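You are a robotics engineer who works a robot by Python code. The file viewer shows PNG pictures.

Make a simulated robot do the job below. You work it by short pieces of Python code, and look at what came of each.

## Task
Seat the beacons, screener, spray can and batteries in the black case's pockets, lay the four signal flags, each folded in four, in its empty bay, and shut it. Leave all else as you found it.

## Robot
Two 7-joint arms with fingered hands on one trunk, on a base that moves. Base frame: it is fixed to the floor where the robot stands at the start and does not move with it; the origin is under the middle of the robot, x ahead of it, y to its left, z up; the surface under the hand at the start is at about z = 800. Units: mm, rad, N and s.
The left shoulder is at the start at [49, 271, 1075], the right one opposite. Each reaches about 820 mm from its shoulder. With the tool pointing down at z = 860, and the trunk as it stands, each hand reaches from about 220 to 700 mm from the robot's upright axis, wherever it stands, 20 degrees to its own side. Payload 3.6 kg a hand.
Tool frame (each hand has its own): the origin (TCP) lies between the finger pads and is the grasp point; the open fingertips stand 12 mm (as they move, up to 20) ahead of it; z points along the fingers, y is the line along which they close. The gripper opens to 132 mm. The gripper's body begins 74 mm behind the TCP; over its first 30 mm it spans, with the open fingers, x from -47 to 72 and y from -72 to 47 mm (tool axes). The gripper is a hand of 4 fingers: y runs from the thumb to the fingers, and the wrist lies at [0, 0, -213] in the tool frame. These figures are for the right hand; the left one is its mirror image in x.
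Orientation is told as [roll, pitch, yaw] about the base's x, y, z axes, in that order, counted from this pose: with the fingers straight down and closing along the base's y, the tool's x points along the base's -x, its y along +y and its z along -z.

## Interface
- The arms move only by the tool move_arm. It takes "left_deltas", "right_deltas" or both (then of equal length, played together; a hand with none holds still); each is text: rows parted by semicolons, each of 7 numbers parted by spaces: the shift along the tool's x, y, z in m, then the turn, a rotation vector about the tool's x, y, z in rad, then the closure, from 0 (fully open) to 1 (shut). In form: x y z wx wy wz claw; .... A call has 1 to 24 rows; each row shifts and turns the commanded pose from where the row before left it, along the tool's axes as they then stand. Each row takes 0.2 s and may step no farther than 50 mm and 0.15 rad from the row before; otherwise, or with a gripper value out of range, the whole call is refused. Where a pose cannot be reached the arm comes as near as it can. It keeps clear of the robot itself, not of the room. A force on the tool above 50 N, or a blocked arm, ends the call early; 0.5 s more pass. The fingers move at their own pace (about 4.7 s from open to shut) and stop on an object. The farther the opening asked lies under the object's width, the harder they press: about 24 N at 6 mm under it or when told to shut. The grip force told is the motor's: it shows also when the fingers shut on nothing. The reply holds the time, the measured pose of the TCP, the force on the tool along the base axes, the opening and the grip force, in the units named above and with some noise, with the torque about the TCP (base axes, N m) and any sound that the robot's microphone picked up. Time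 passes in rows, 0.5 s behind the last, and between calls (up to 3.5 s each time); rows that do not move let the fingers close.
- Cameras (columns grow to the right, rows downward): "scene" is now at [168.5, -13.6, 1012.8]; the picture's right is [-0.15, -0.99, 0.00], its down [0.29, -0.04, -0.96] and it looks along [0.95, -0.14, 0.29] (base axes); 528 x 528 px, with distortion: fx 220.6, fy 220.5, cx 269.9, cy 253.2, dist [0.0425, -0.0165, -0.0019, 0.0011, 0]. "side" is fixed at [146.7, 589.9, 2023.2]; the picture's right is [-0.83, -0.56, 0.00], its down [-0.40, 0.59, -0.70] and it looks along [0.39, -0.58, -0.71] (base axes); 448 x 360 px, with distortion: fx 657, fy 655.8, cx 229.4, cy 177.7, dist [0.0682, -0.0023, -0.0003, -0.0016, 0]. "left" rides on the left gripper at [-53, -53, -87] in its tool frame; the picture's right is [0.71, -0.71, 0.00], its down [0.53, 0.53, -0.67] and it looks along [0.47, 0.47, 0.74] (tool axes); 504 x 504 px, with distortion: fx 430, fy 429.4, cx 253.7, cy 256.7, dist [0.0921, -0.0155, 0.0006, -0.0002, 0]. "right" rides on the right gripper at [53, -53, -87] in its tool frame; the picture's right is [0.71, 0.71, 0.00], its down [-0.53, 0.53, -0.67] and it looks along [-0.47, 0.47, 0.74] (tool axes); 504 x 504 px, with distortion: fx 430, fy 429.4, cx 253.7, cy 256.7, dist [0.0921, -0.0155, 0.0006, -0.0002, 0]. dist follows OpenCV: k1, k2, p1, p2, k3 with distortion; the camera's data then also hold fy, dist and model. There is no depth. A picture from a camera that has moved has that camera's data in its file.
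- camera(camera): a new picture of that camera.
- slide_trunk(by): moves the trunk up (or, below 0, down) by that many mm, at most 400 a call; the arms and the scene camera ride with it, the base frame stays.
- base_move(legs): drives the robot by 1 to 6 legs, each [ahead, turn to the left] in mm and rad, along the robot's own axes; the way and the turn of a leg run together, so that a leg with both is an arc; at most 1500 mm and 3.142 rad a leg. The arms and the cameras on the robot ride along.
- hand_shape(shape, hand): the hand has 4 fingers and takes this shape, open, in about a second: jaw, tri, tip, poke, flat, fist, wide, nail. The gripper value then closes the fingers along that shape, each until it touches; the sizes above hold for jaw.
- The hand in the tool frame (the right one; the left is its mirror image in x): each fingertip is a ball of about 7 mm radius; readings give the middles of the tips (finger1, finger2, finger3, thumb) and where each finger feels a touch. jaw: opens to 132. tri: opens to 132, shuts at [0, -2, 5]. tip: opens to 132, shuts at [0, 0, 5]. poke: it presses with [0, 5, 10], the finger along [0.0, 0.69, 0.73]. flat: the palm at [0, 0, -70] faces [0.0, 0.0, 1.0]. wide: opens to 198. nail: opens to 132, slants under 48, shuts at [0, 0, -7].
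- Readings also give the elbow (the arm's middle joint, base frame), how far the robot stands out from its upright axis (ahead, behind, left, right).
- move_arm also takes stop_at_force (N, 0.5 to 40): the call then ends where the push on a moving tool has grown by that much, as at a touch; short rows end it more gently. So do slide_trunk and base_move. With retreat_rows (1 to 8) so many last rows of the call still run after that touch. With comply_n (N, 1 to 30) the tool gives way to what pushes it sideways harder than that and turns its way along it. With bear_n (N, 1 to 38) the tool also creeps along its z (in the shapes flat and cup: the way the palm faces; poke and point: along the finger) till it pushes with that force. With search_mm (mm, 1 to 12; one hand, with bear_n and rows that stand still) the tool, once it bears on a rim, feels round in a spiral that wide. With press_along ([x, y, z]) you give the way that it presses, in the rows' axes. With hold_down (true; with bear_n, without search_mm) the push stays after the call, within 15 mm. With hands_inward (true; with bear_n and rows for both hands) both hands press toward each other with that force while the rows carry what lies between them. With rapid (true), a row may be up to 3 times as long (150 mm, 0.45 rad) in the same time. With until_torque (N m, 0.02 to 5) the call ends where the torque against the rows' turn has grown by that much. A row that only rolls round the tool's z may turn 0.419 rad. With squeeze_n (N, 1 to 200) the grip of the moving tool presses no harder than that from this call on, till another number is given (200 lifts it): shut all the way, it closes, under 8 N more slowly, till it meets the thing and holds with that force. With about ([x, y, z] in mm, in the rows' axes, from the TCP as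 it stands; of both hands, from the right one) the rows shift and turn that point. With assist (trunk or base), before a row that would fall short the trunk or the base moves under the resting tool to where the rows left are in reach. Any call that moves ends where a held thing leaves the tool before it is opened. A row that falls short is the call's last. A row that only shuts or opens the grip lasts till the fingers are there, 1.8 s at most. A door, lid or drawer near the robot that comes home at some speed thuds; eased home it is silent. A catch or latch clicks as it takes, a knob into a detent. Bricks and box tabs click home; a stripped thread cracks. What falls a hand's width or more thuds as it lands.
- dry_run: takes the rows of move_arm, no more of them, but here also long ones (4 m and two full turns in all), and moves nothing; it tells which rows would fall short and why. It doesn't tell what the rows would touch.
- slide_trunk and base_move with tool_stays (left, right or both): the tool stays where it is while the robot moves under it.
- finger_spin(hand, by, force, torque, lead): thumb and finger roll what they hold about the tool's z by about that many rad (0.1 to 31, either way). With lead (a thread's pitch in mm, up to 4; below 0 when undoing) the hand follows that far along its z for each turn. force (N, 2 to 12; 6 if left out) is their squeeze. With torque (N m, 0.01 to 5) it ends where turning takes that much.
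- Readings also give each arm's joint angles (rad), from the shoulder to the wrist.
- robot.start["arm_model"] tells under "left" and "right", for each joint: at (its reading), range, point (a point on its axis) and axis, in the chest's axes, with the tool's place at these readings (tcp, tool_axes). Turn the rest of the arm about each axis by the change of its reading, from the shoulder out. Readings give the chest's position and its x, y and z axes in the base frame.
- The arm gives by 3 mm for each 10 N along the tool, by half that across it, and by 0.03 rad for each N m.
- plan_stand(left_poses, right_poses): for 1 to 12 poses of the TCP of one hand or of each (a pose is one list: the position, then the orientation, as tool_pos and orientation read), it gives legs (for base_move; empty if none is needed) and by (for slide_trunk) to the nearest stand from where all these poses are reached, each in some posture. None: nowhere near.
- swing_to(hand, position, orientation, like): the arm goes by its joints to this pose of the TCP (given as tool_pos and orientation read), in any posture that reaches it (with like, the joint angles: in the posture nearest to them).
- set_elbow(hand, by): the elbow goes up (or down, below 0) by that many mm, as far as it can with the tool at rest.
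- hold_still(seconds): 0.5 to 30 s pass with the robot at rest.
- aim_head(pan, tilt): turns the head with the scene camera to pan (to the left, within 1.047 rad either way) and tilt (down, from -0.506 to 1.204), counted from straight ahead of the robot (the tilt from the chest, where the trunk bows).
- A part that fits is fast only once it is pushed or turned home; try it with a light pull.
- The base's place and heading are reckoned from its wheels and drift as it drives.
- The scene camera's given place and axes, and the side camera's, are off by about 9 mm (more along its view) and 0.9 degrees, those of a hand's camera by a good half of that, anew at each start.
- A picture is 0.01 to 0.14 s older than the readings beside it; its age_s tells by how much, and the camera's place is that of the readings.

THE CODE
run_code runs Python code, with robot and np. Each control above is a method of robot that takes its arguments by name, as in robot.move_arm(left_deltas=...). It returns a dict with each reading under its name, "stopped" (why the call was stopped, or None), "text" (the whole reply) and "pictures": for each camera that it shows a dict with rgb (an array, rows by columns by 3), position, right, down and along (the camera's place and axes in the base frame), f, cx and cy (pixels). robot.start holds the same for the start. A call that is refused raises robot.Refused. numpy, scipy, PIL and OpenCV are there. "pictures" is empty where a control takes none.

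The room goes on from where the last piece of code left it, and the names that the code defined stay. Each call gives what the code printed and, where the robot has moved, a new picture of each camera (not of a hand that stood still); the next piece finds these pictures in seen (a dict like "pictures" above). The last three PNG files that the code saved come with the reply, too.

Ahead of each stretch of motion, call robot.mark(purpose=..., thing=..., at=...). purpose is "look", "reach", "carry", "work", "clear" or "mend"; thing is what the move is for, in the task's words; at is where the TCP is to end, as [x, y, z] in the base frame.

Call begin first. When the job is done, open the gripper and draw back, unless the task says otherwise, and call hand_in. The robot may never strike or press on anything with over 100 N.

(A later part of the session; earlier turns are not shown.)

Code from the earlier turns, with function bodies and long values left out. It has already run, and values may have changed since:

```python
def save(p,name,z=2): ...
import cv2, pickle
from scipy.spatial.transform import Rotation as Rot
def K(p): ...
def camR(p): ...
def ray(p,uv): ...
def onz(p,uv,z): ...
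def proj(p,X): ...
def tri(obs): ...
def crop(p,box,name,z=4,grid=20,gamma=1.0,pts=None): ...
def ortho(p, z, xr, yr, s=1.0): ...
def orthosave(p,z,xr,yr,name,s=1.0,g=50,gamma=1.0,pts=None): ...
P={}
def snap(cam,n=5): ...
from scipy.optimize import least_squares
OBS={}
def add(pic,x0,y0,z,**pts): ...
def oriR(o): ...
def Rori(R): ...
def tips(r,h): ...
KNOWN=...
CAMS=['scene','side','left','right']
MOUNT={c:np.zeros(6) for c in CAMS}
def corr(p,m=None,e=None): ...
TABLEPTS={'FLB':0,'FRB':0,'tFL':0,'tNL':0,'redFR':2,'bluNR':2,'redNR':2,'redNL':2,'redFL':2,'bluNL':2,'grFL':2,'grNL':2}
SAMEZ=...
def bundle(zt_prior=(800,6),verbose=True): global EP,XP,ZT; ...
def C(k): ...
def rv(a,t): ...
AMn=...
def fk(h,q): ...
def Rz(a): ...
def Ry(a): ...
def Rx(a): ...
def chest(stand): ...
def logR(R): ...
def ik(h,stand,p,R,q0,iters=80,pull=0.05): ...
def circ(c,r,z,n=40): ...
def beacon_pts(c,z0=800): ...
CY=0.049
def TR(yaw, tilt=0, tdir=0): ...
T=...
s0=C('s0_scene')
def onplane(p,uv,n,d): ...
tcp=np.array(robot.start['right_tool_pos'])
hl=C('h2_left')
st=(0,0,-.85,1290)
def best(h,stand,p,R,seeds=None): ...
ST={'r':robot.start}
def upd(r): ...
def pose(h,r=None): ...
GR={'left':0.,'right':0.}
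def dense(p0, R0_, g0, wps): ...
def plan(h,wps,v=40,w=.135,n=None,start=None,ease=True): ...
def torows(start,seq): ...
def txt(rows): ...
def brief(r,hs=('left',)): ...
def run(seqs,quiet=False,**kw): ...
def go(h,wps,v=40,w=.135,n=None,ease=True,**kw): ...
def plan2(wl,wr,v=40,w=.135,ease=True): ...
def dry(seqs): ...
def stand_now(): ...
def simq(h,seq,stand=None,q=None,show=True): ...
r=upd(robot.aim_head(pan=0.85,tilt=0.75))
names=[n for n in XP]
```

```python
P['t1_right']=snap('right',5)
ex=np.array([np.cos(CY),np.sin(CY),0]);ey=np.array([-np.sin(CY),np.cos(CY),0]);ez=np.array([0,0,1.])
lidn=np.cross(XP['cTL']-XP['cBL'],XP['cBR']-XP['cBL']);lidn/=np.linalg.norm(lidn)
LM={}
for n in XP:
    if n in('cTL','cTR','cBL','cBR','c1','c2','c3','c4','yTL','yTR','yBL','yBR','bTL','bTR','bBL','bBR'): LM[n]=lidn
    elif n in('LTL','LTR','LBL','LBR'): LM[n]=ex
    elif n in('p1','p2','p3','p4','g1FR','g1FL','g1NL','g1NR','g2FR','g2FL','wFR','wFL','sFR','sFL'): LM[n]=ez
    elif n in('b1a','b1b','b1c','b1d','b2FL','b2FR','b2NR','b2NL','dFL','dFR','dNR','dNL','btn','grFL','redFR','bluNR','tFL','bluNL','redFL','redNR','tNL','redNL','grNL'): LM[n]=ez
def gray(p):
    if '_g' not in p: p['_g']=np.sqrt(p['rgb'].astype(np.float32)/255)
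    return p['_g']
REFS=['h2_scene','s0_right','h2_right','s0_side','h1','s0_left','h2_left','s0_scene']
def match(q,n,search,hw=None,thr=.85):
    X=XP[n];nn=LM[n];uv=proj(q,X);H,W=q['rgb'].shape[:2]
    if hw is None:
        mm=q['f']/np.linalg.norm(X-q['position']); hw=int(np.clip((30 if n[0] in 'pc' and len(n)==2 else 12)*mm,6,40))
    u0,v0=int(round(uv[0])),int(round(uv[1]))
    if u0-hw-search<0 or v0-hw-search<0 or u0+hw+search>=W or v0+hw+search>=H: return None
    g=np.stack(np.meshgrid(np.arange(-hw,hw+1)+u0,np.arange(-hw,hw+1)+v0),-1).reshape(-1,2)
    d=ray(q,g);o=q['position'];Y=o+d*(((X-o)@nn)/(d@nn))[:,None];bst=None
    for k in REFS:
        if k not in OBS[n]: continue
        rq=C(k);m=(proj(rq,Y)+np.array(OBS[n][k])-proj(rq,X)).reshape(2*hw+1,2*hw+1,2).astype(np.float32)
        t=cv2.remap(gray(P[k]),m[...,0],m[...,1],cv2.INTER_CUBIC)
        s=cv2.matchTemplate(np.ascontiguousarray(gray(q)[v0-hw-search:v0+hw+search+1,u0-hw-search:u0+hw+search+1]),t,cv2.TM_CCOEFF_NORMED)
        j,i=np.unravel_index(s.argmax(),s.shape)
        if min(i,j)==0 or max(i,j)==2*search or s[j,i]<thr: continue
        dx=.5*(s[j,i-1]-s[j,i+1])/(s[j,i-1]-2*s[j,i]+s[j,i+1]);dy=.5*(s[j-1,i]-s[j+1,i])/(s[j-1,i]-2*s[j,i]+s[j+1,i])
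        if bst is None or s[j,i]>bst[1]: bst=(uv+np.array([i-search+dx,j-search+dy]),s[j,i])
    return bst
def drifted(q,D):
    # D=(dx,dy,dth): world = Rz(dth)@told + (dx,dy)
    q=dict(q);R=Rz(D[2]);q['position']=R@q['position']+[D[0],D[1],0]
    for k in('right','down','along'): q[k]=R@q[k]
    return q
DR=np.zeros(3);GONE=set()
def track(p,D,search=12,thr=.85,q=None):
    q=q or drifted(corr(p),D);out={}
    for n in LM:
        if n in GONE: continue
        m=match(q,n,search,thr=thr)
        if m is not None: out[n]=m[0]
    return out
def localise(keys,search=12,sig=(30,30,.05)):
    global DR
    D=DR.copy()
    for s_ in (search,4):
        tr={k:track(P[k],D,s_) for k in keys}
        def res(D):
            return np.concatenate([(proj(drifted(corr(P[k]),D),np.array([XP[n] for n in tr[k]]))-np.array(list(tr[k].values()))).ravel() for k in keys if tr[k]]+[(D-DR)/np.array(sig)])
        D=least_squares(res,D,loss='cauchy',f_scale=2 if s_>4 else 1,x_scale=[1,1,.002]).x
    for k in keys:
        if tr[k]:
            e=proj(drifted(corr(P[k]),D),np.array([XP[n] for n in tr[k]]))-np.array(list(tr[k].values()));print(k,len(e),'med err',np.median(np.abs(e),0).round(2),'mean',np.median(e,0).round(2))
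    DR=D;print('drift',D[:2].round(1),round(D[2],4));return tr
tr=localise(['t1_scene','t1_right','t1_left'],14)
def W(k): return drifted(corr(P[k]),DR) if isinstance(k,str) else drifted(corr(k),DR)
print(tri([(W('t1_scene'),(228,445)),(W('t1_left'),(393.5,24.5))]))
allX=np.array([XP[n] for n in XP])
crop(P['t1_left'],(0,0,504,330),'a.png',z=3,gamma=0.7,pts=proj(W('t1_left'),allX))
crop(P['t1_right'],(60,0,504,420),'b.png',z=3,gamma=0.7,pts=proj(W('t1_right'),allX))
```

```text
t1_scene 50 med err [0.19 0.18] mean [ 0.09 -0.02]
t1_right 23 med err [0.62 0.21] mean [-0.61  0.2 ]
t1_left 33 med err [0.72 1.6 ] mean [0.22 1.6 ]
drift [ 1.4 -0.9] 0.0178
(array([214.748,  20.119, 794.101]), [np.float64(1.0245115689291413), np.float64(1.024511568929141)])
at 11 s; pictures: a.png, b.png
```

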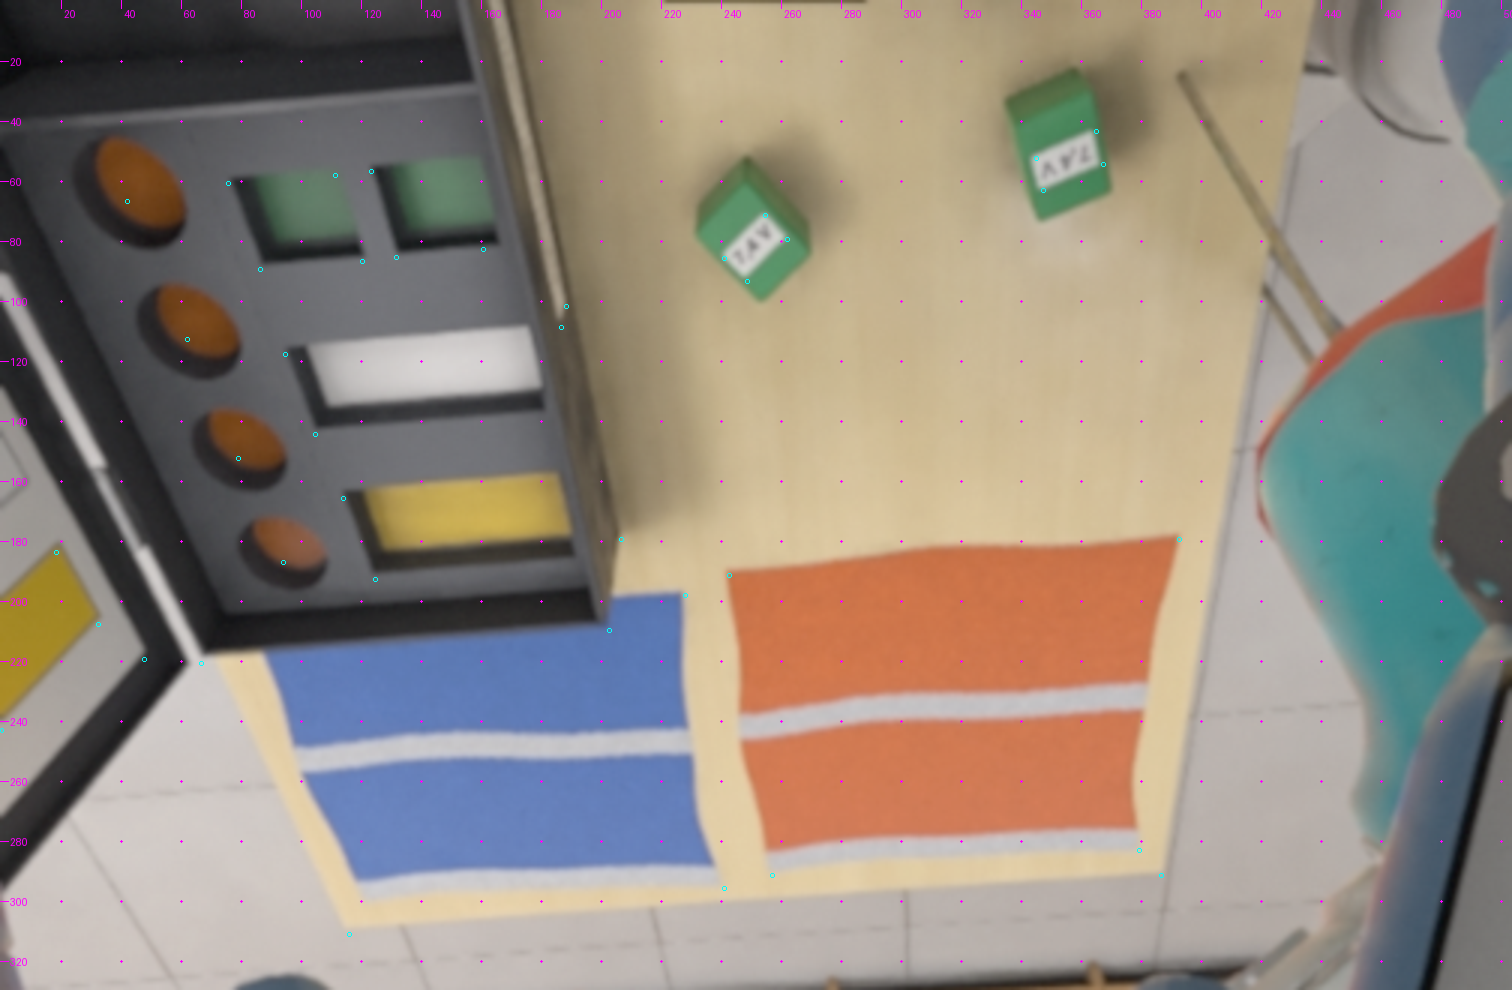

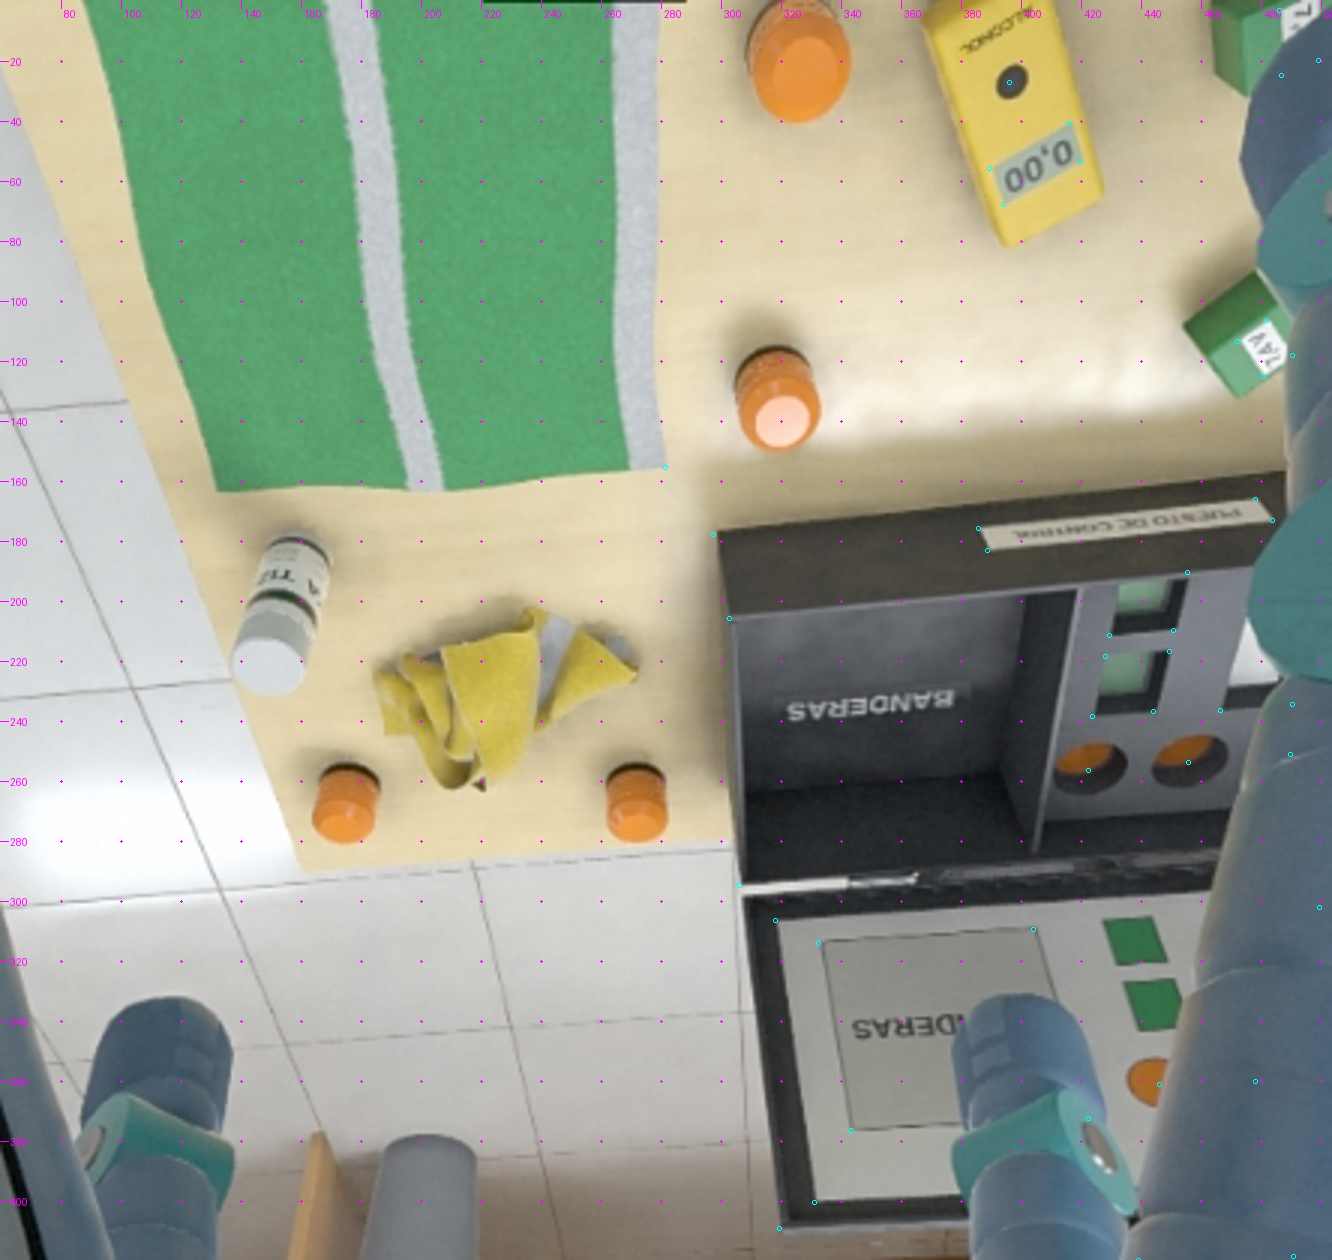

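```python
for k in P: P[k].setdefault('st',1 if k.startswith('t1') else 0)
DRS={0:np.zeros(3),1:DR.copy()};CUR=1
for k in tr:
    for n,uv in tr[k].items(): OBS[n][k]=tuple(uv)
def bundle(verbose=True):
    global XP,EP,ZT,DR
    from scipy.sparse import lil_matrix
    names=[n for n in OBS if len(OBS[n])>1]; pics=sorted({k for n in names for k in OBS[n]}|{k[0] for k in KNOWN})
    X0=np.array([XP[n] if n in XP else tri([(C(k),uv) for k,uv in OBS[n].items()])[0] for n in names])
    idx={n:i for i,n in enumerate(names)};sts=sorted({P[k]['st'] for k in pics}-{0});npc=len(pics);o1=24+6*npc;o2=o1+3*len(sts)
    by={k:([idx[n] for n in names if k in OBS[n]],np.array([OBS[n][k] for n in names if k in OBS[n]])) for k in pics}
    def unpack(v):
        D={0:np.zeros(3)};D.update({s:v[o1+3*i:o1+3*i+3] for i,s in enumerate(sts)})
        return v[:24].reshape(4,6),v[24:o1].reshape(-1,6),D,v[o2:-1].reshape(-1,3),v[-1]
    def res(v,detail=False):
        M,E,D,X,zt=unpack(v);out=[];det={}
        for j,k in enumerate(pics):
            c=P[k]['cam'];q=corr(P[k],M[CAMS.index(c)],E[j])
            if c!='side': q=drifted(q,D[P[k]['st']])
            if len(by[k][0]):
                d=(proj(q,X[by[k][0]])-by[k][1]); out.append(d.ravel()/0.45); det[k]=d
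            for kk,Xk,uv in KNOWN:
                if kk==k:
                    d=proj(q,Xk)-uv; out.append(d/(4.0*P[k]['f']/np.linalg.norm(Xk-q['position']))); det.setdefault('known',[]).append(d)
            sg=np.array([2]*3+[.004]*3) if c in('left','right') else np.array([.6]*3+[.0015]*3)
            out.append(E[j]/sg)
        for i,c in enumerate(CAMS):
            out.append(M[i]/(np.array([5,5,8,.009,.009,.009])*(0.55 if c in('left','right') else 1)))
        for n,h in TABLEPTS.items():
            if n in idx: out.append([(X[idx[n],2]-zt-h)/1.5])
        for g in SAMEZ:
            z=X[[idx[n] for n in g if n in idx],2]; out.append((z-z.mean())/0.3)
        out.append([(zt-800)/3])
        return det if detail else np.concatenate(out)
    v0=np.r_[np.concatenate([MOUNT[c] for c in CAMS]),np.concatenate([EP.get(k,np.zeros(6)) for k in pics]),np.concatenate([DRS[s] for s in sts]),X0.ravel(),ZT]
    sol=least_squares(res,v0,loss='soft_l1',f_scale=2,x_scale='jac',max_nfev=12)
    M,E,D,X,ZT=unpack(sol.x)
    for i,c in enumerate(CAMS): MOUNT[c]=M[i].copy()
    for s in sts: DRS[s]=D[s].copy()
    DR=DRS[CUR].copy()
    EP={k:E[j] for j,k in enumerate(pics)}; XP.update({n:X[i] for n,i in idx.items()})
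    if verbose:
        det=res(sol.x,True)
        for k in pics:
            if k in det: print(k,len(det[k]),'rms',np.sqrt((det[k]**2).mean()).round(2),'E',EP[k][:3].round(1),(EP[k][3:]*1000).round(1),[ (names[by[k][0][i]],det[k][i].round(1)) for i in np.where(np.abs(det[k]).max(1)>1.5)[0]])
        for c in CAMS: print(c,MOUNT[c][:3].round(1),(MOUNT[c][3:]*1000).round(1))
        print('ZT',ZT,'DR',DR)
def C(k):
    q=corr(P[k],None,EP.get(k))
    return q if P[k]['cam']=='side' else drifted(q,DRS[P[k].get('st',CUR)])
def W(p):
    p=P[p] if isinstance(p,str) else p
    return corr(p) if p['cam']=='side' else drifted(corr(p),DR)
bundle()
def pose(h,r=None):
    r=r or ST['r'];R=Rz(DR[2]); return R@np.array(r[h+'_tool_pos'],float)+[DR[0],DR[1],0],R@oriR(r[h+'_orientation'])
def told(p): return Rz(-DR[2])@(np.array(p,float)-[DR[0],DR[1],0])
def stand_now():
    r=ST['r'];x,y,th=r['robot x, y, heading'];p=Rz(DR[2])@[x,y,0]+[DR[0],DR[1],0];return (p[0],p[1],th+DR[2],r['chest position'][2])
def mark(purpose,thing,at): robot.mark(purpose=purpose,thing=thing,at=[round(float(v),1) for v in told(at)])
tr_=C('t1_right');ts=C('t1_scene')
for n,a,b in [('mid',(782,420),(1080,812)),('near',(800,70),(1207,1137)),('case',(637,817),(1080,557)),('far',(343,817),(1328,569))]:
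    print(n,onz(tr_,(60+a[0]/3-.5,a[1]/3-.5),854).round(1),onz(ts,(b[0]/3-.5,b[1]/3-.5),854).round(1))
print('can',onz(tr_,(60+268/3-.5,665/3-.5),924))
for n in ['p1','p2','p3','p4','g1FR','g1FL','g1NL','g1NR','g2FR','g2FL','wFR','wFL','sFR','sFL','FLT','FRT']: print(n,XP[n].round(1))
print(stand_now())
```

```text
h1 23 rms 0.14 E [ 0.2  0.1 -0.1] [ 0.3  0.1 -0. ] []
h2_left 5 rms 0.31 E [-0.3 -0.6  0.3] [-1.3  2.2  0.3] []
h2_right 43 rms 0.22 E [-1.6 -0.2  0.8] [-1.3 -0.8 -0.1] []
h2_scene 61 rms 0.24 E [ 0.3 -0.2  0. ] [-0.1 -0.2  0.5] []
s0_left 3 rms 0.1 E [-0.6 -0.8  0.5] [-1.3  1.7 -0.7] []
s0_right 36 rms 0.27 E [ 0.1 -0.2 -0. ] [-0.2  0.7  0.2] []
s0_scene 28 rms 0.28 E [-0.3  0.3 -0.3] [ 0.   0.2 -0.1] []
s0_side 33 rms 0.22 E [-0.  0. -0.] [ 0.   0.2 -0.1] []
t1_left 33 rms 0.38 E [-0.3  1.5  0.5] [-0.2 -1.6  1.7] []
t1_right 23 rms 0.27 E [ 0.  -0.6 -0.3] [ 1.   0.7 -0.2] []
t1_scene 50 rms 0.39 E [ 0.  -0.1  0.1] [-0.5 -0.  -0.4] [('bluNR', array([-2.6,  1.5]))]
scene [-9.7 -0.9  5.5] [-4.6 10.7 -8.8]
side [2.3 3.4 0.8] [-3.8  5.6 -1.4]
left [ 4.6  3.6 -1.3] [-1.2  5.2  1.5]
right [ 0.2 -1.1 -7.4] [ 2.7 -0.3 -0.1]
ZT 801.5299462463166 DR [ 0.761 -0.408  0.018]
mid [ 455.9 -200.1  854. ] [ 454.3 -196.7  854. ]
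near [ 269.9 -200.1  854. ] [ 271.4 -194.7  854. ]
case [ 781.9 -298.8  854. ] [ 797.4 -296.1  854. ]
far [ 766.8 -526.6  854. ] [ 773.  -524.2  854. ]
can [ 566.801 -527.013  924.   ]
p1 [734.9 241.2 865.6]
p2 [738.3 171.7 865.5]
p3 [741.5 102.5 865.5]
p4 [744.4  33.2 865.5]
g1FR [692.5  26.7 865.7]
g1FL [690.4  68.  865.7]
g1NL [638.5  65.6 865.7]
g1NR [639.8  24.8 865.6]
g2FR [622.1  23.7 865.7]
g2FL [620.4  64.5 865.7]
wFR [692.6 112.6 865.6]
wFL [689.9 159.5 865.7]
sFR [686.5 199.6 865.6]
sFL [683.  256.2 865.6]
FLT [538.  274.2 905.5]
FRT [ 562.3 -233.2  905.6]
(np.float64(28.574933611767708), np.float64(21.492166329449834), np.float64(-0.8401584758708344), 1289.5)
at 11 s; pictures: none, as the robot has not moved
```

```python
YB=-np.pi/4+CY
seq=plan('left',[((456,-199,905),TR(YB),0.3)],v=45)
print(len(seq));d=dry({'left':seq});simq('left',seq)
```

```text
14
dry: every row is in reach
left fingertips at the last pose, as now bent (base frame): [[505.0, -257.0, 902.0], [502.0, -154.0, 902.0], [399.0, -157.0, 902.0], [402.0, -260.0, 902.0]]
sim left worst 0.0 q_end [ 1.36  0.7  -1.76  1.59 -1.67  1.03 -0.27] min [ 1.36  0.7  -1.78  1.55 -1.67  1.03 -0.57] max [ 2.32  1.15 -1.53  1.95 -0.81  1.89 -0.25] elbow [ 540.   33. 1269.]
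at 11 s; pictures: scene, side
```

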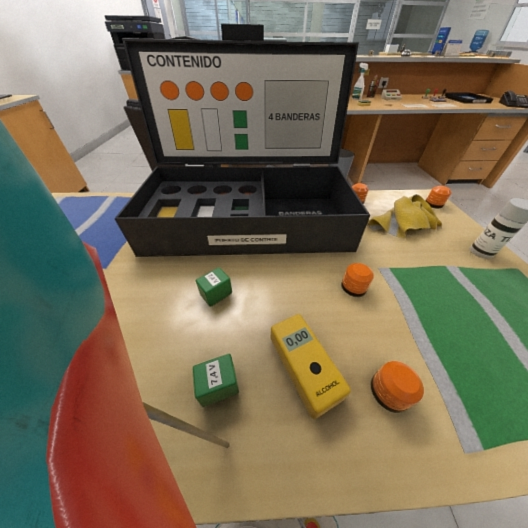

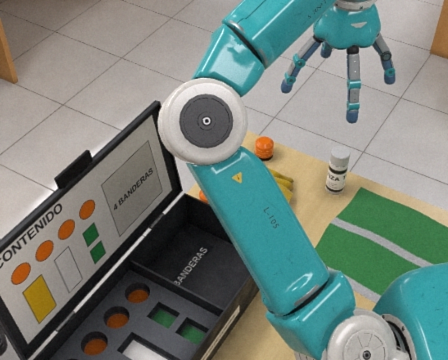

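```python
mark('reach','beacon',(456,-199,890))
r=go('left',[((456,-199,890),TR(YB),0.3)],v=45)
print(r['left_fingertips'],r['chest position'],r['left_elbow'])
def beacon_pts(c,z0=800.5): return np.r_[circ(c,24.5,z0),circ(c,24,z0+46),circ(c,15,z0+54)]
P['a_left']=snap('left',3);P['a_scene']=snap('scene',3)
crop(P['a_left'],(0,0,504,504),'a.png',z=2,pts=proj(W('a_left'),beacon_pts((456,-199))))
crop(P['a_scene'],(280,130,460,330),'b.png',z=6,pts=proj(W('a_scene'),np.r_[beacon_pts((456,-199)),pose('left')[0]+np.array(r['left_fingertips'])@pose('left')[1].T]))
```

```text
left pos [451.8, -206.9, 892.2] ori [-0.004, 0.0, -0.752] F [0.0, -0.2, -0.1] w 94.1 gf 0.0 q [1.419, 0.677, -1.871, 1.573, -1.607, 0.932, -0.272]
   left joints allow a turn about the tool's z of : [2.618, -3.316]
[[-53.1, -0.1, 6.1], [-0.3, 53.8, 5.5], [53.0, 0.2, 5.5], [0.2, -53.3, 6.1]] [27.4, 20.0, 1287.4] [533.0, 13.0, 1279.0]
at 15 s; pictures: scene, left, side, a.png, b.png
```

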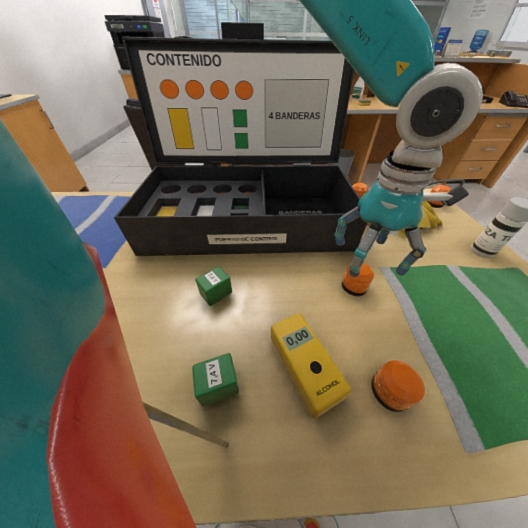

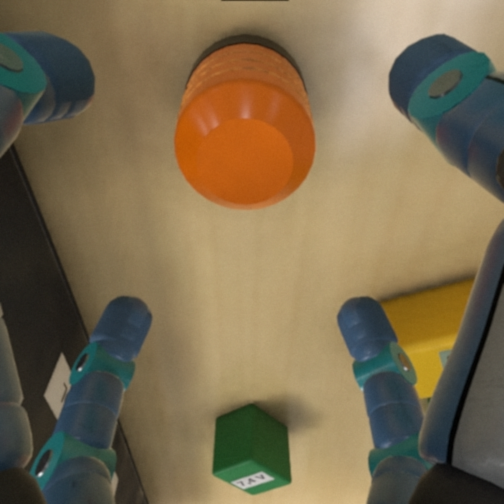

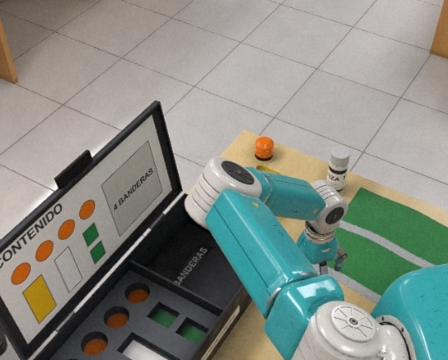

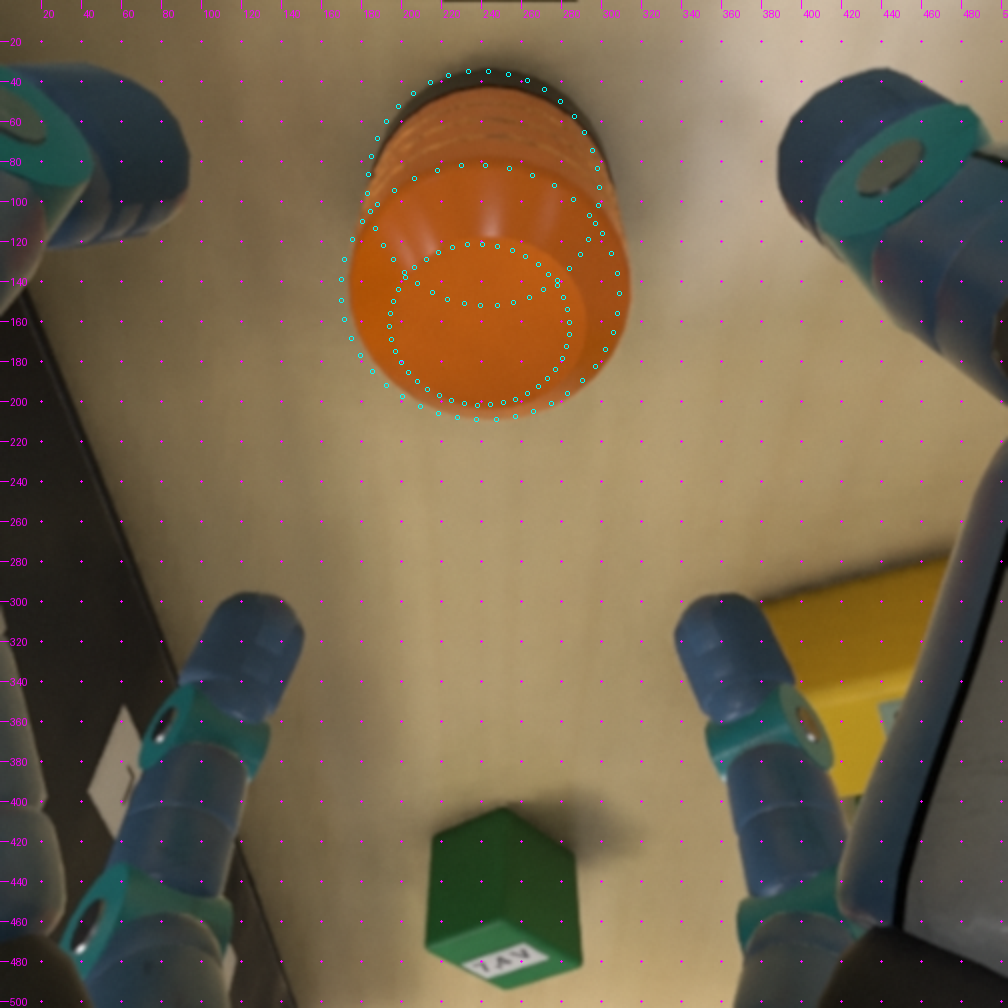

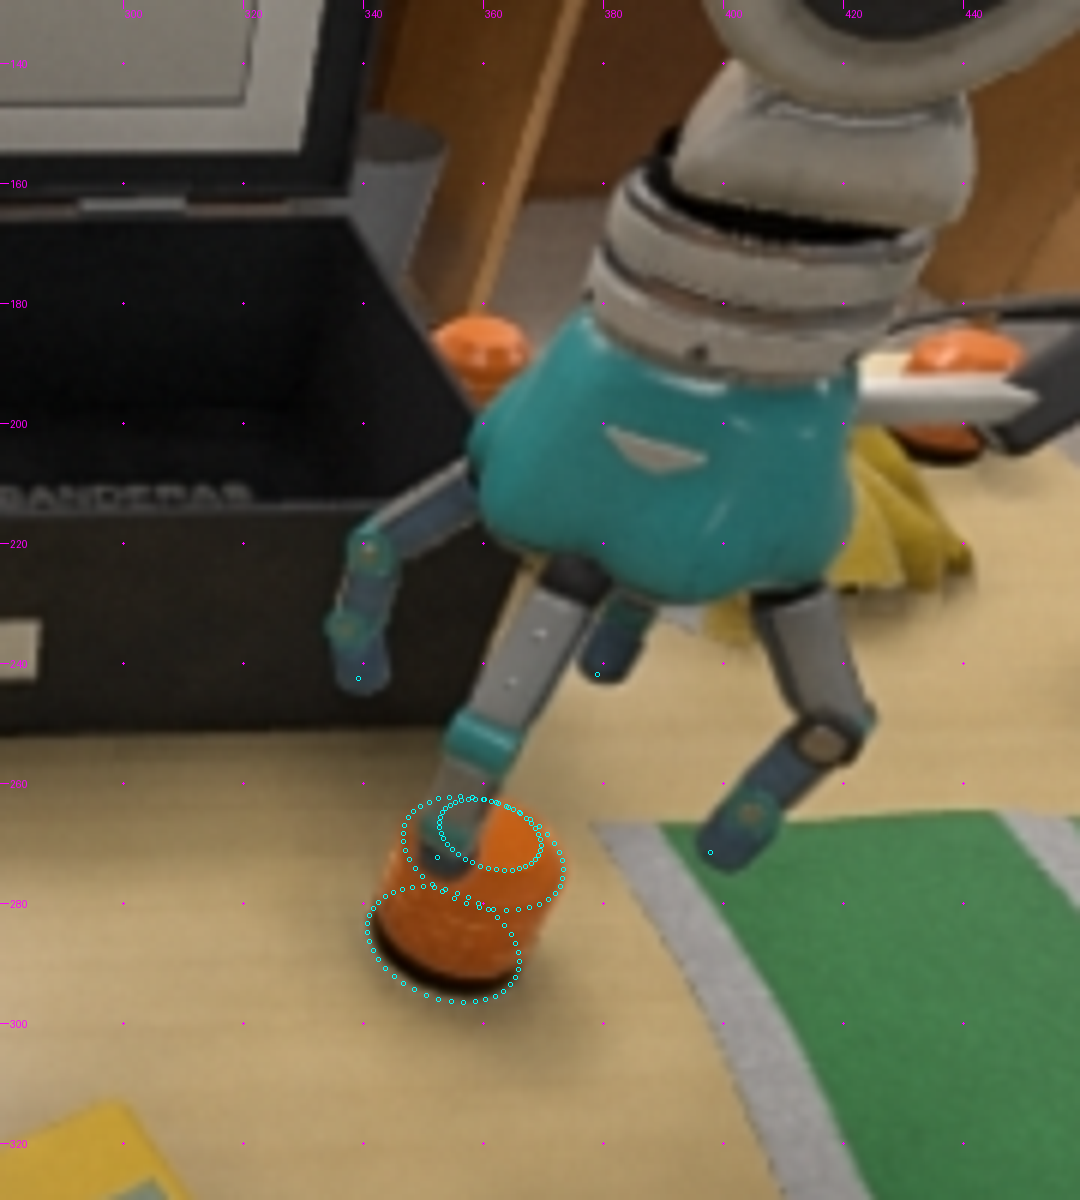

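```python
def grip(h,g,n=1,**kw):
    r=upd(robot.move_arm(**{h+'_deltas':txt([[0]*6+[g]]*n)},**kw));GR[h]=g;brief(r,(h,));print('tips',r[h+'_fingertips']);return r
mark('reach','beacon',(454.7,-199.5,843))
r=go('left',[((454.7,-199.5,843),TR(YB),0.42)],v=20)
r=grip('left',0.75,2,squeeze_n=14)
P['a_left']=snap('left',3);P['a_scene']=snap('scene',3)
crop(P['a_left'],(0,0,504,504),'a.png',z=2,pts=proj(W('a_left'),beacon_pts(pose('left')[0])))
crop(P['a_scene'],(280,150,460,330),'b.png',z=6,pts=proj(W('a_scene'),np.r_[beacon_pts((455,-199)),pose('left')[0]+np.array(r['left_fingertips'])@pose('left')[1].T]))
```

```text
left pos [450.5, -207.2, 842.8] ori [0.003, -0.003, -0.759] F [0.0, -0.1, -0.1] w 78.4 gf 2.7 q [1.33, 0.597, -1.894, 1.452, -1.656, 0.881, -0.291]
   left joints allow a turn about the tool's z of : [2.618, -3.316]
left pos [450.5, -207.1, 842.9] ori [0.005, -0.003, -0.759] F [0.0, -0.1, -0.1] w 46.5 gf 14.2 q [1.33, 0.597, -1.894, 1.454, -1.656, 0.881, -0.291]
   left_mean force : [0.0, -0.12, -0.06]
   left_touch : [[-23.7, -0.3, 4.5], [0.2, 23.9, 4.1], [24.4, 0.1, 4.7], [-0.2, -24.2, 3.8]]
   right_mean force : [-0.05, 0.0, 0.02]
   left joints allow a turn about the tool's z of : [2.618, -3.316]
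tips [[-27.9, 0.4, 4.0], [-0.5, 27.4, 4.2], [28.1, -0.6, 4.9], [0.2, -28.1, 3.9]]
at 17 s; pictures: scene, left, side, a.png, b.png
```

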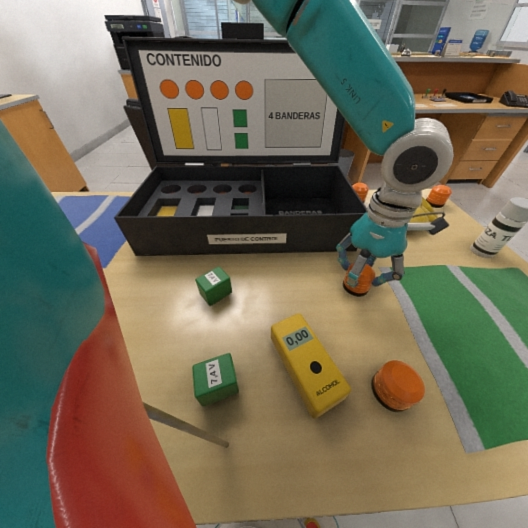

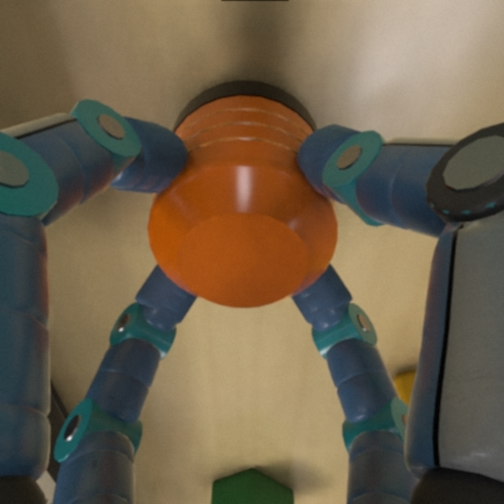

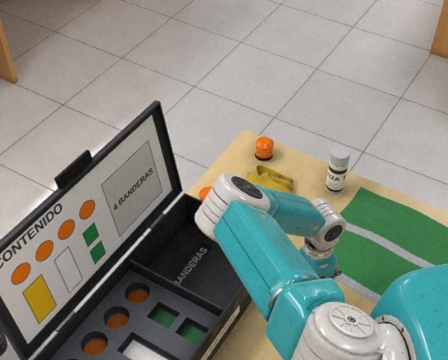

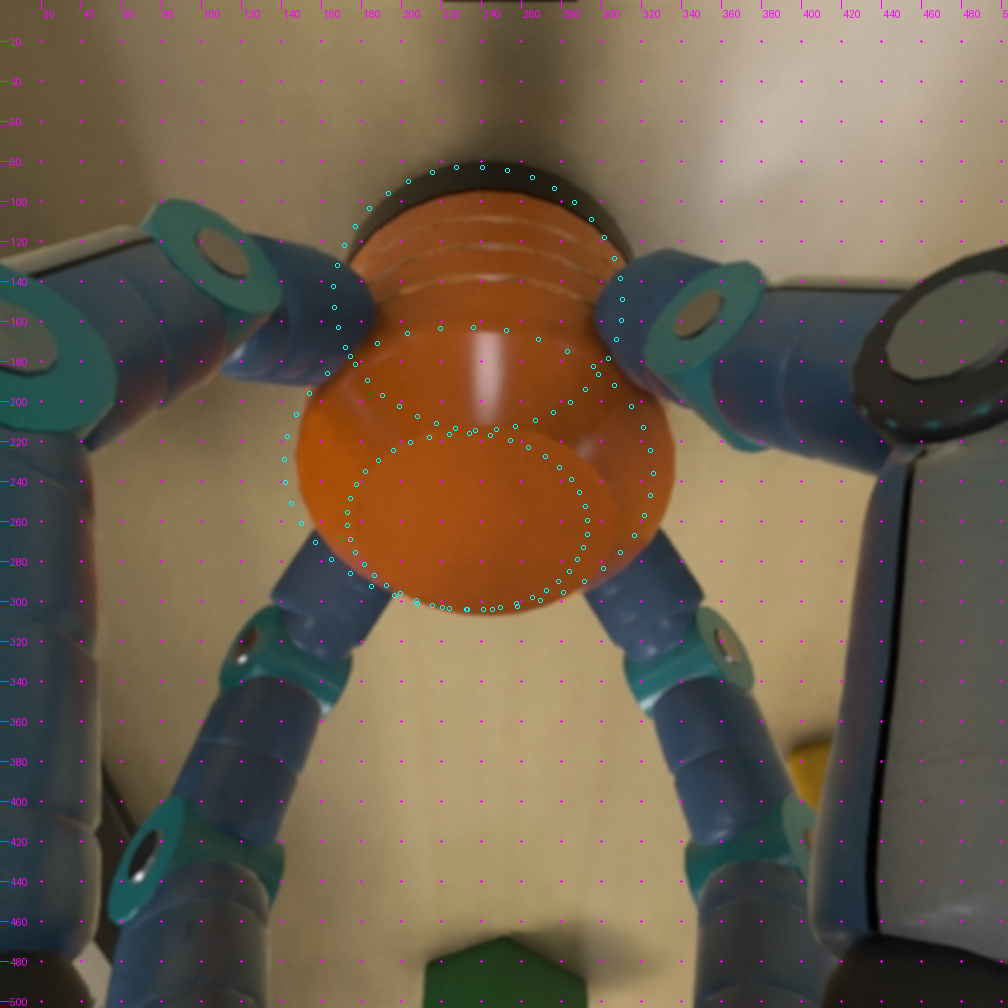

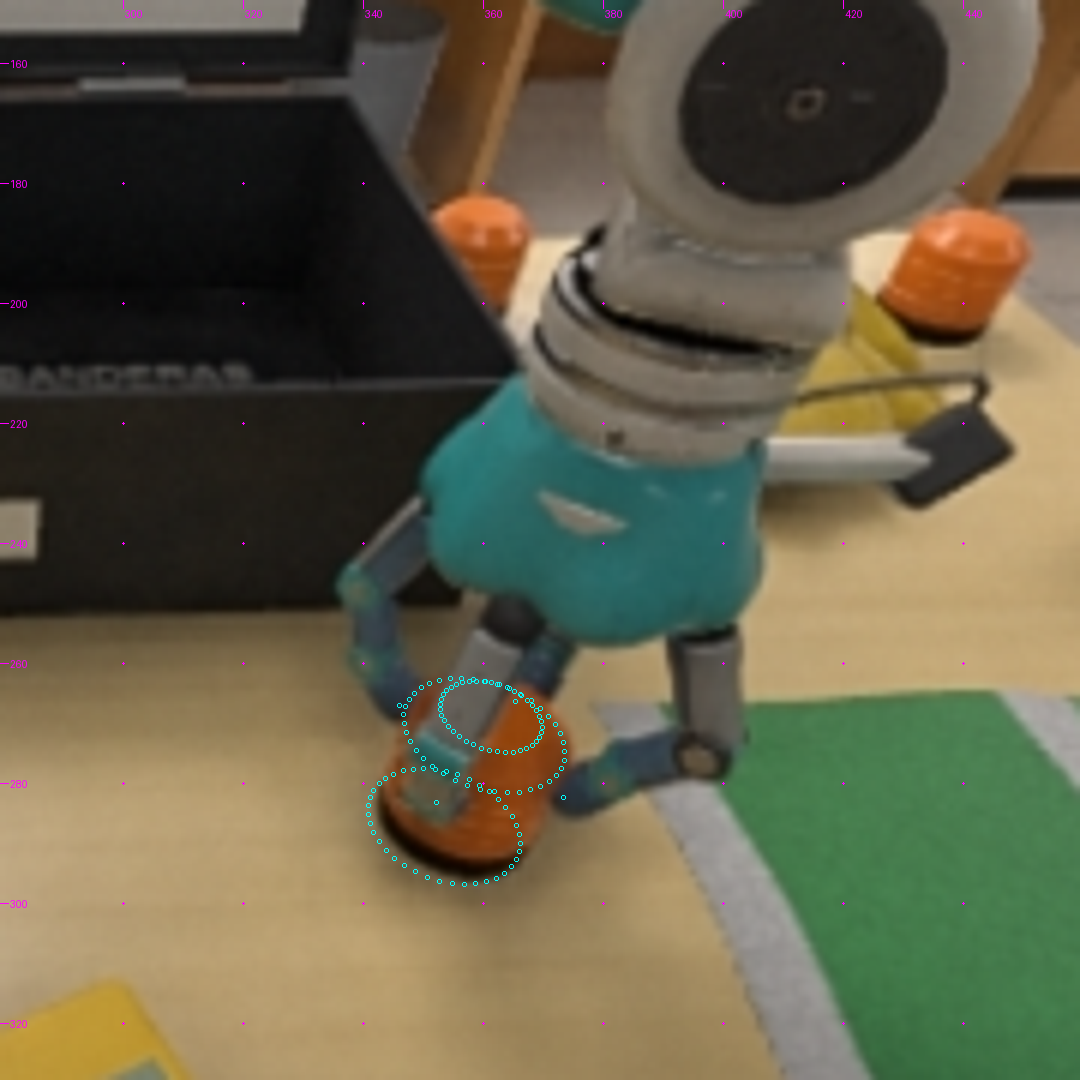

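```python
p,R=pose('left');a=W('a_scene');al=W('a_left')
for nm,us,ul in [('k1',(338.5,247),(68,428)),('k2',(341,260),(122,322))]:
    print(nm,(R.T@(onplane(a,us,R[:,0],R[:,0]@p)-p)).round(0))
print('thumb k',(R.T@(onplane(a,(396,276),R[:,0],R[:,0]@p)-p)).round(0),(R.T@(onplane(a,(381,279),R[:,0],R[:,0]@p)-p)).round(0))
for nm,ul in [('k1',(93,424)),('k2',(142,326))]:
    print(nm,(R.T@(onplane(al,ul,R[:,1],R[:,1]@p)-p)).round(0))
for nm,ul in [('k1',(381,422)),('k2',(343,326))]:
    print(nm,(R.T@(onplane(al,ul,R[:,0],R[:,0]@p)-p)).round(0))
GONE|=set()
tgt=np.r_[XP['p1'][:2],920]
wps=[((455,-199,985),None,None,70),((715,200,985),None,None,60),(tgt,TR(YB),None)]
seq=plan('left',wps);print(len(seq));dry({'left':seq});simq('left',seq)
```

```text
k1 [  0.  54. -33.]
k2 [ 0. 41. -6.]
thumb k [  0. -53. -34.] [  0. -36. -12.]
k1 [-24.  -0. -61.]
k2 [-20.   0. -43.]
k1 [  0. -29. -63.]
k2 [  0. -27. -46.]
18
dry: every row is in reach
left fingertips at the last pose, as now bent (base frame): [[758.0, 210.0, 915.0], [756.0, 249.0, 915.0], [717.0, 248.0, 915.0], [718.0, 209.0, 915.0]]
sim left worst 0.0 q_end [ 0.79  1.66 -1.57  1.36 -1.16  0.83 -1.75] min [ 0.79  0.63 -1.84  1.36 -1.67  0.83 -1.75] max [ 1.47  1.77 -1.57  1.97 -1.16  1.13 -0.26] elbow [ 534.  335. 1319.]
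at 17 s; pictures: scene, side
```

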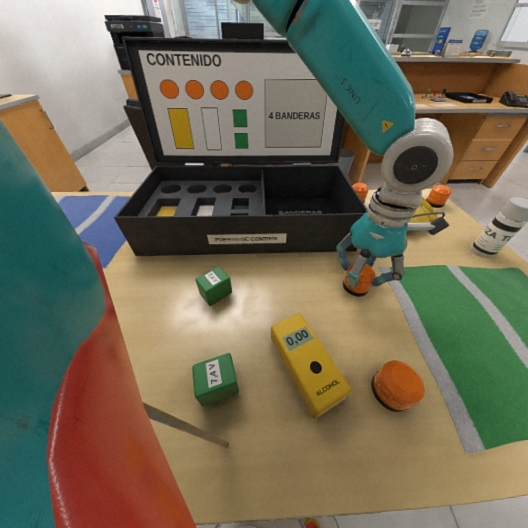

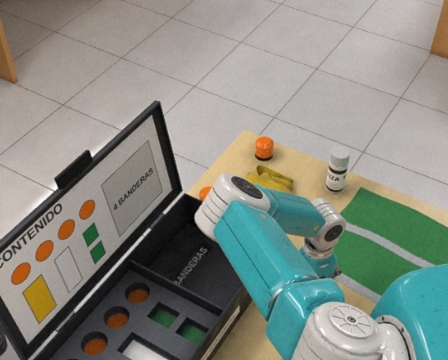

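```python
tgt=np.r_[XP['p1'][:2],916]
mark('carry','beacon',np.r_[XP['p1'][:2],895])
r=go('left',[((455,-199,985),None,None,70),((722,222,985),None,None,60),(tgt,TR(YB),None)])
print(pose('left')[0],r['left_fingertips'])
P['a_left']=snap('left',3);P['a_scene']=snap('scene',3)
def pockets():
    return np.concatenate([circ(XP[n],26.2,865.6) for n in ['p1','p2','p3','p4']]+[np.array([XP[n] for n in ['g1FR','g1FL','g1NL','g1NR','g2FR','g2FL','wFR','wFL','sFR','sFL']])])
crop(P['a_left'],(0,0,504,504),'a.png',z=2,gamma=.6,pts=proj(W('a_left'),np.r_[pockets(),circ(pose('left')[0],24.5,pose('left')[0][2]-42.5)]))
crop(P['a_scene'],(110,100,280,240),'b.png',z=7,gamma=.6,pts=proj(W('a_scene'),pockets()))
```

```text
left pos [737.5, 229.1, 915.2] ori [0.004, 0.002, -0.75] F [-0.6, -0.2, -1.2] w 46.5 gf 13.9 q [1.121, 1.623, -2.037, 1.342, -0.995, 0.723, -1.824]
   left_touch : [[-24.3, 0.5, 4.1], [0.6, 24.0, 5.2], [23.9, -0.6, 5.2], [-0.2, -23.4, 3.6]]
   left joints allow a turn about the tool's z of : [1.222, -5.061]
[734.057 241.813 915.2  ] [[-27.9, 0.4, 4.0], [-0.5, 27.4, 4.2], [28.1, -0.6, 4.9], [0.2, -28.1, 3.9]]
at 21 s; pictures: scene, left, side, a.png, b.png
```

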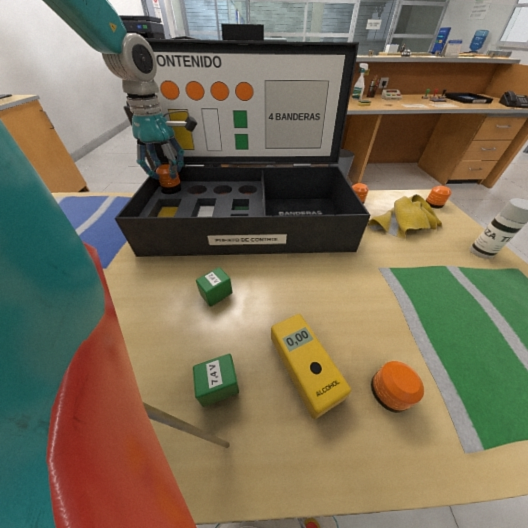

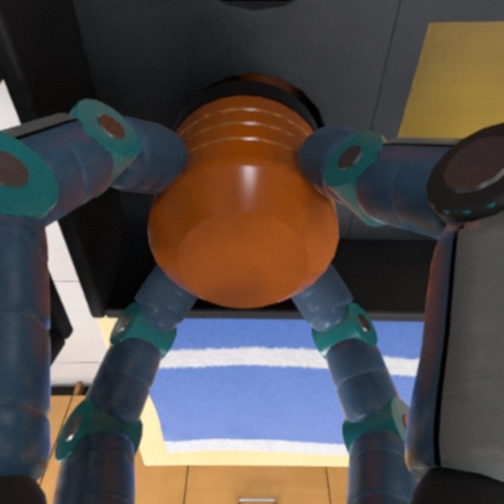

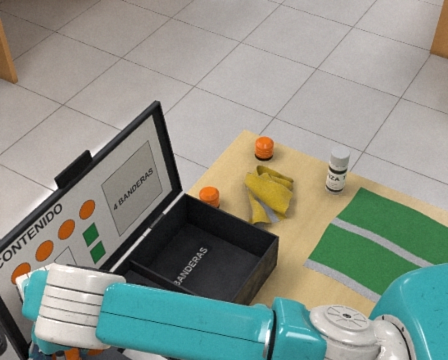

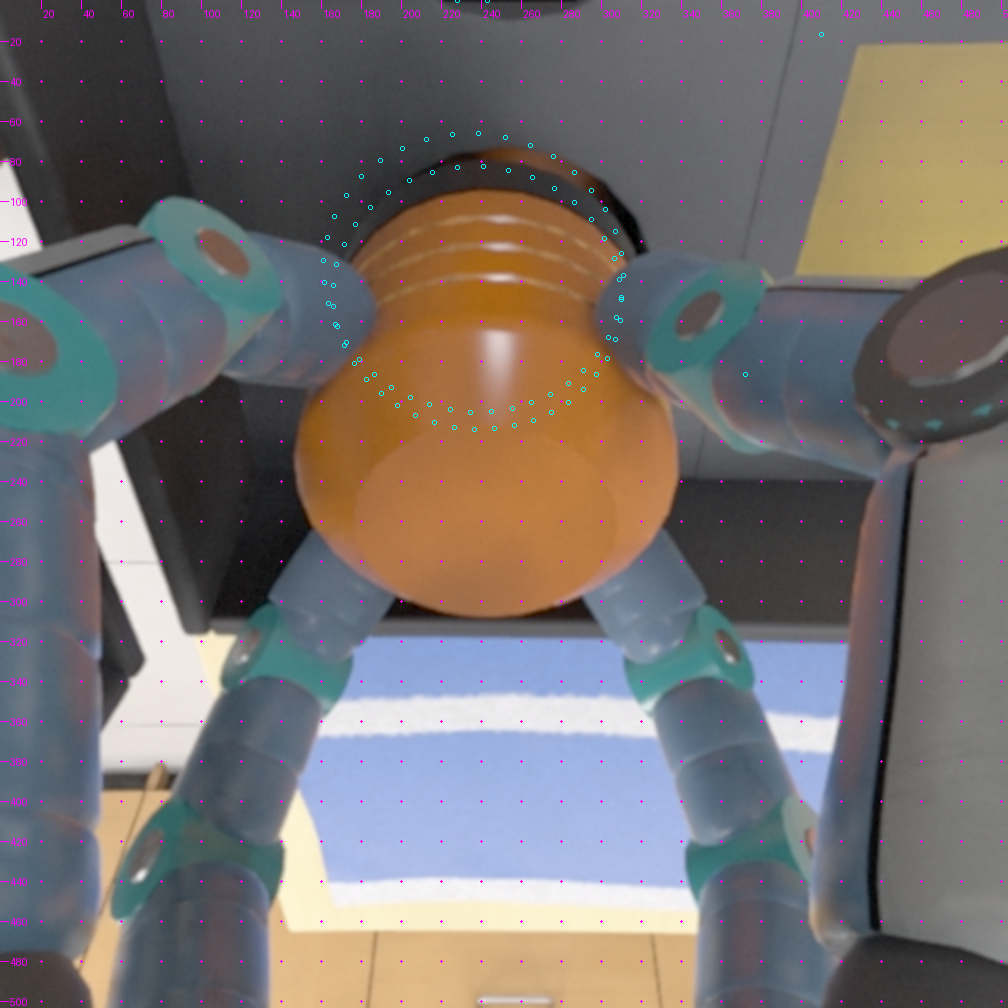

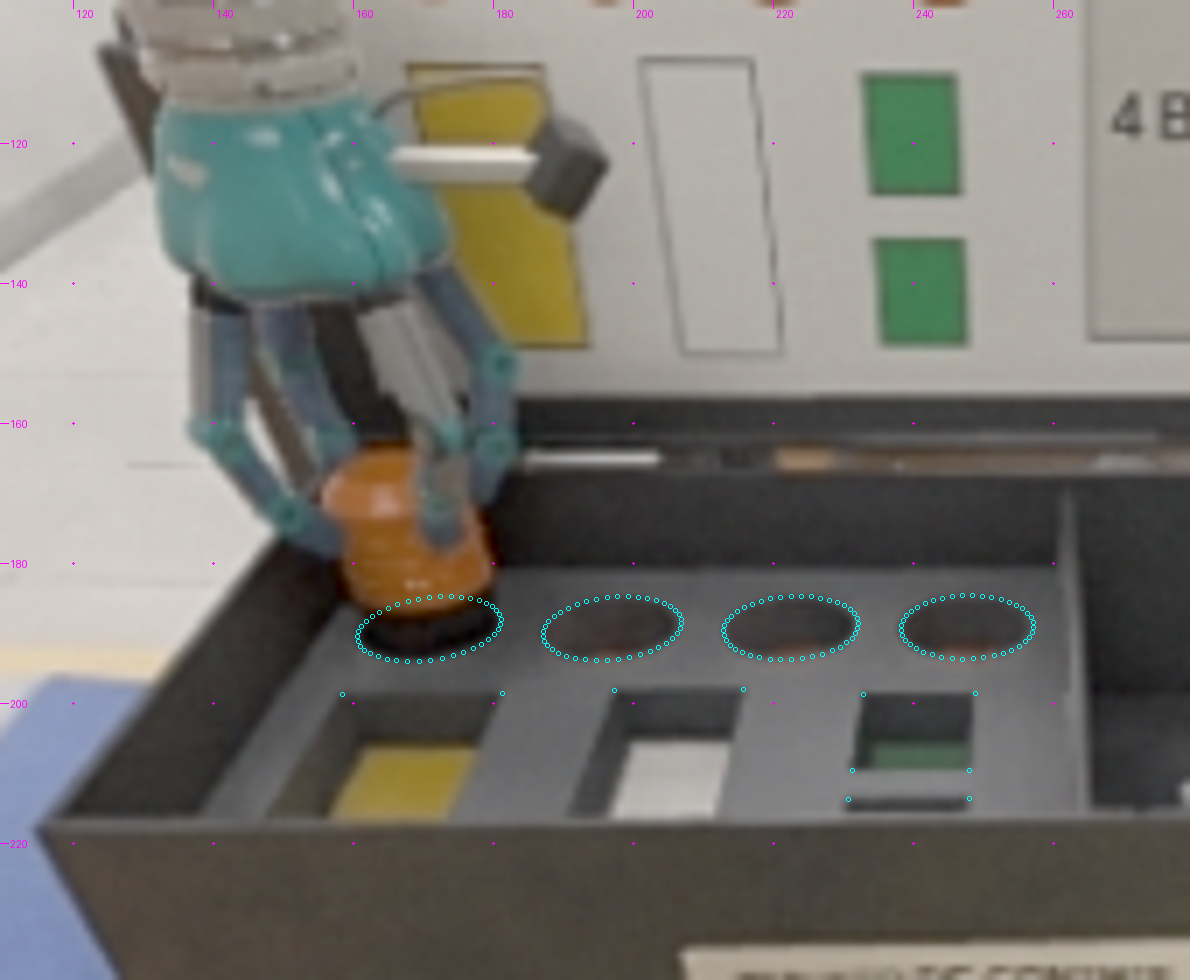

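```python
crop(P['a_left'],(150,0,440,150),'a.png',z=5,grid=10,gamma=.5)
```

```text
at 21 s; pictures: a.png
```

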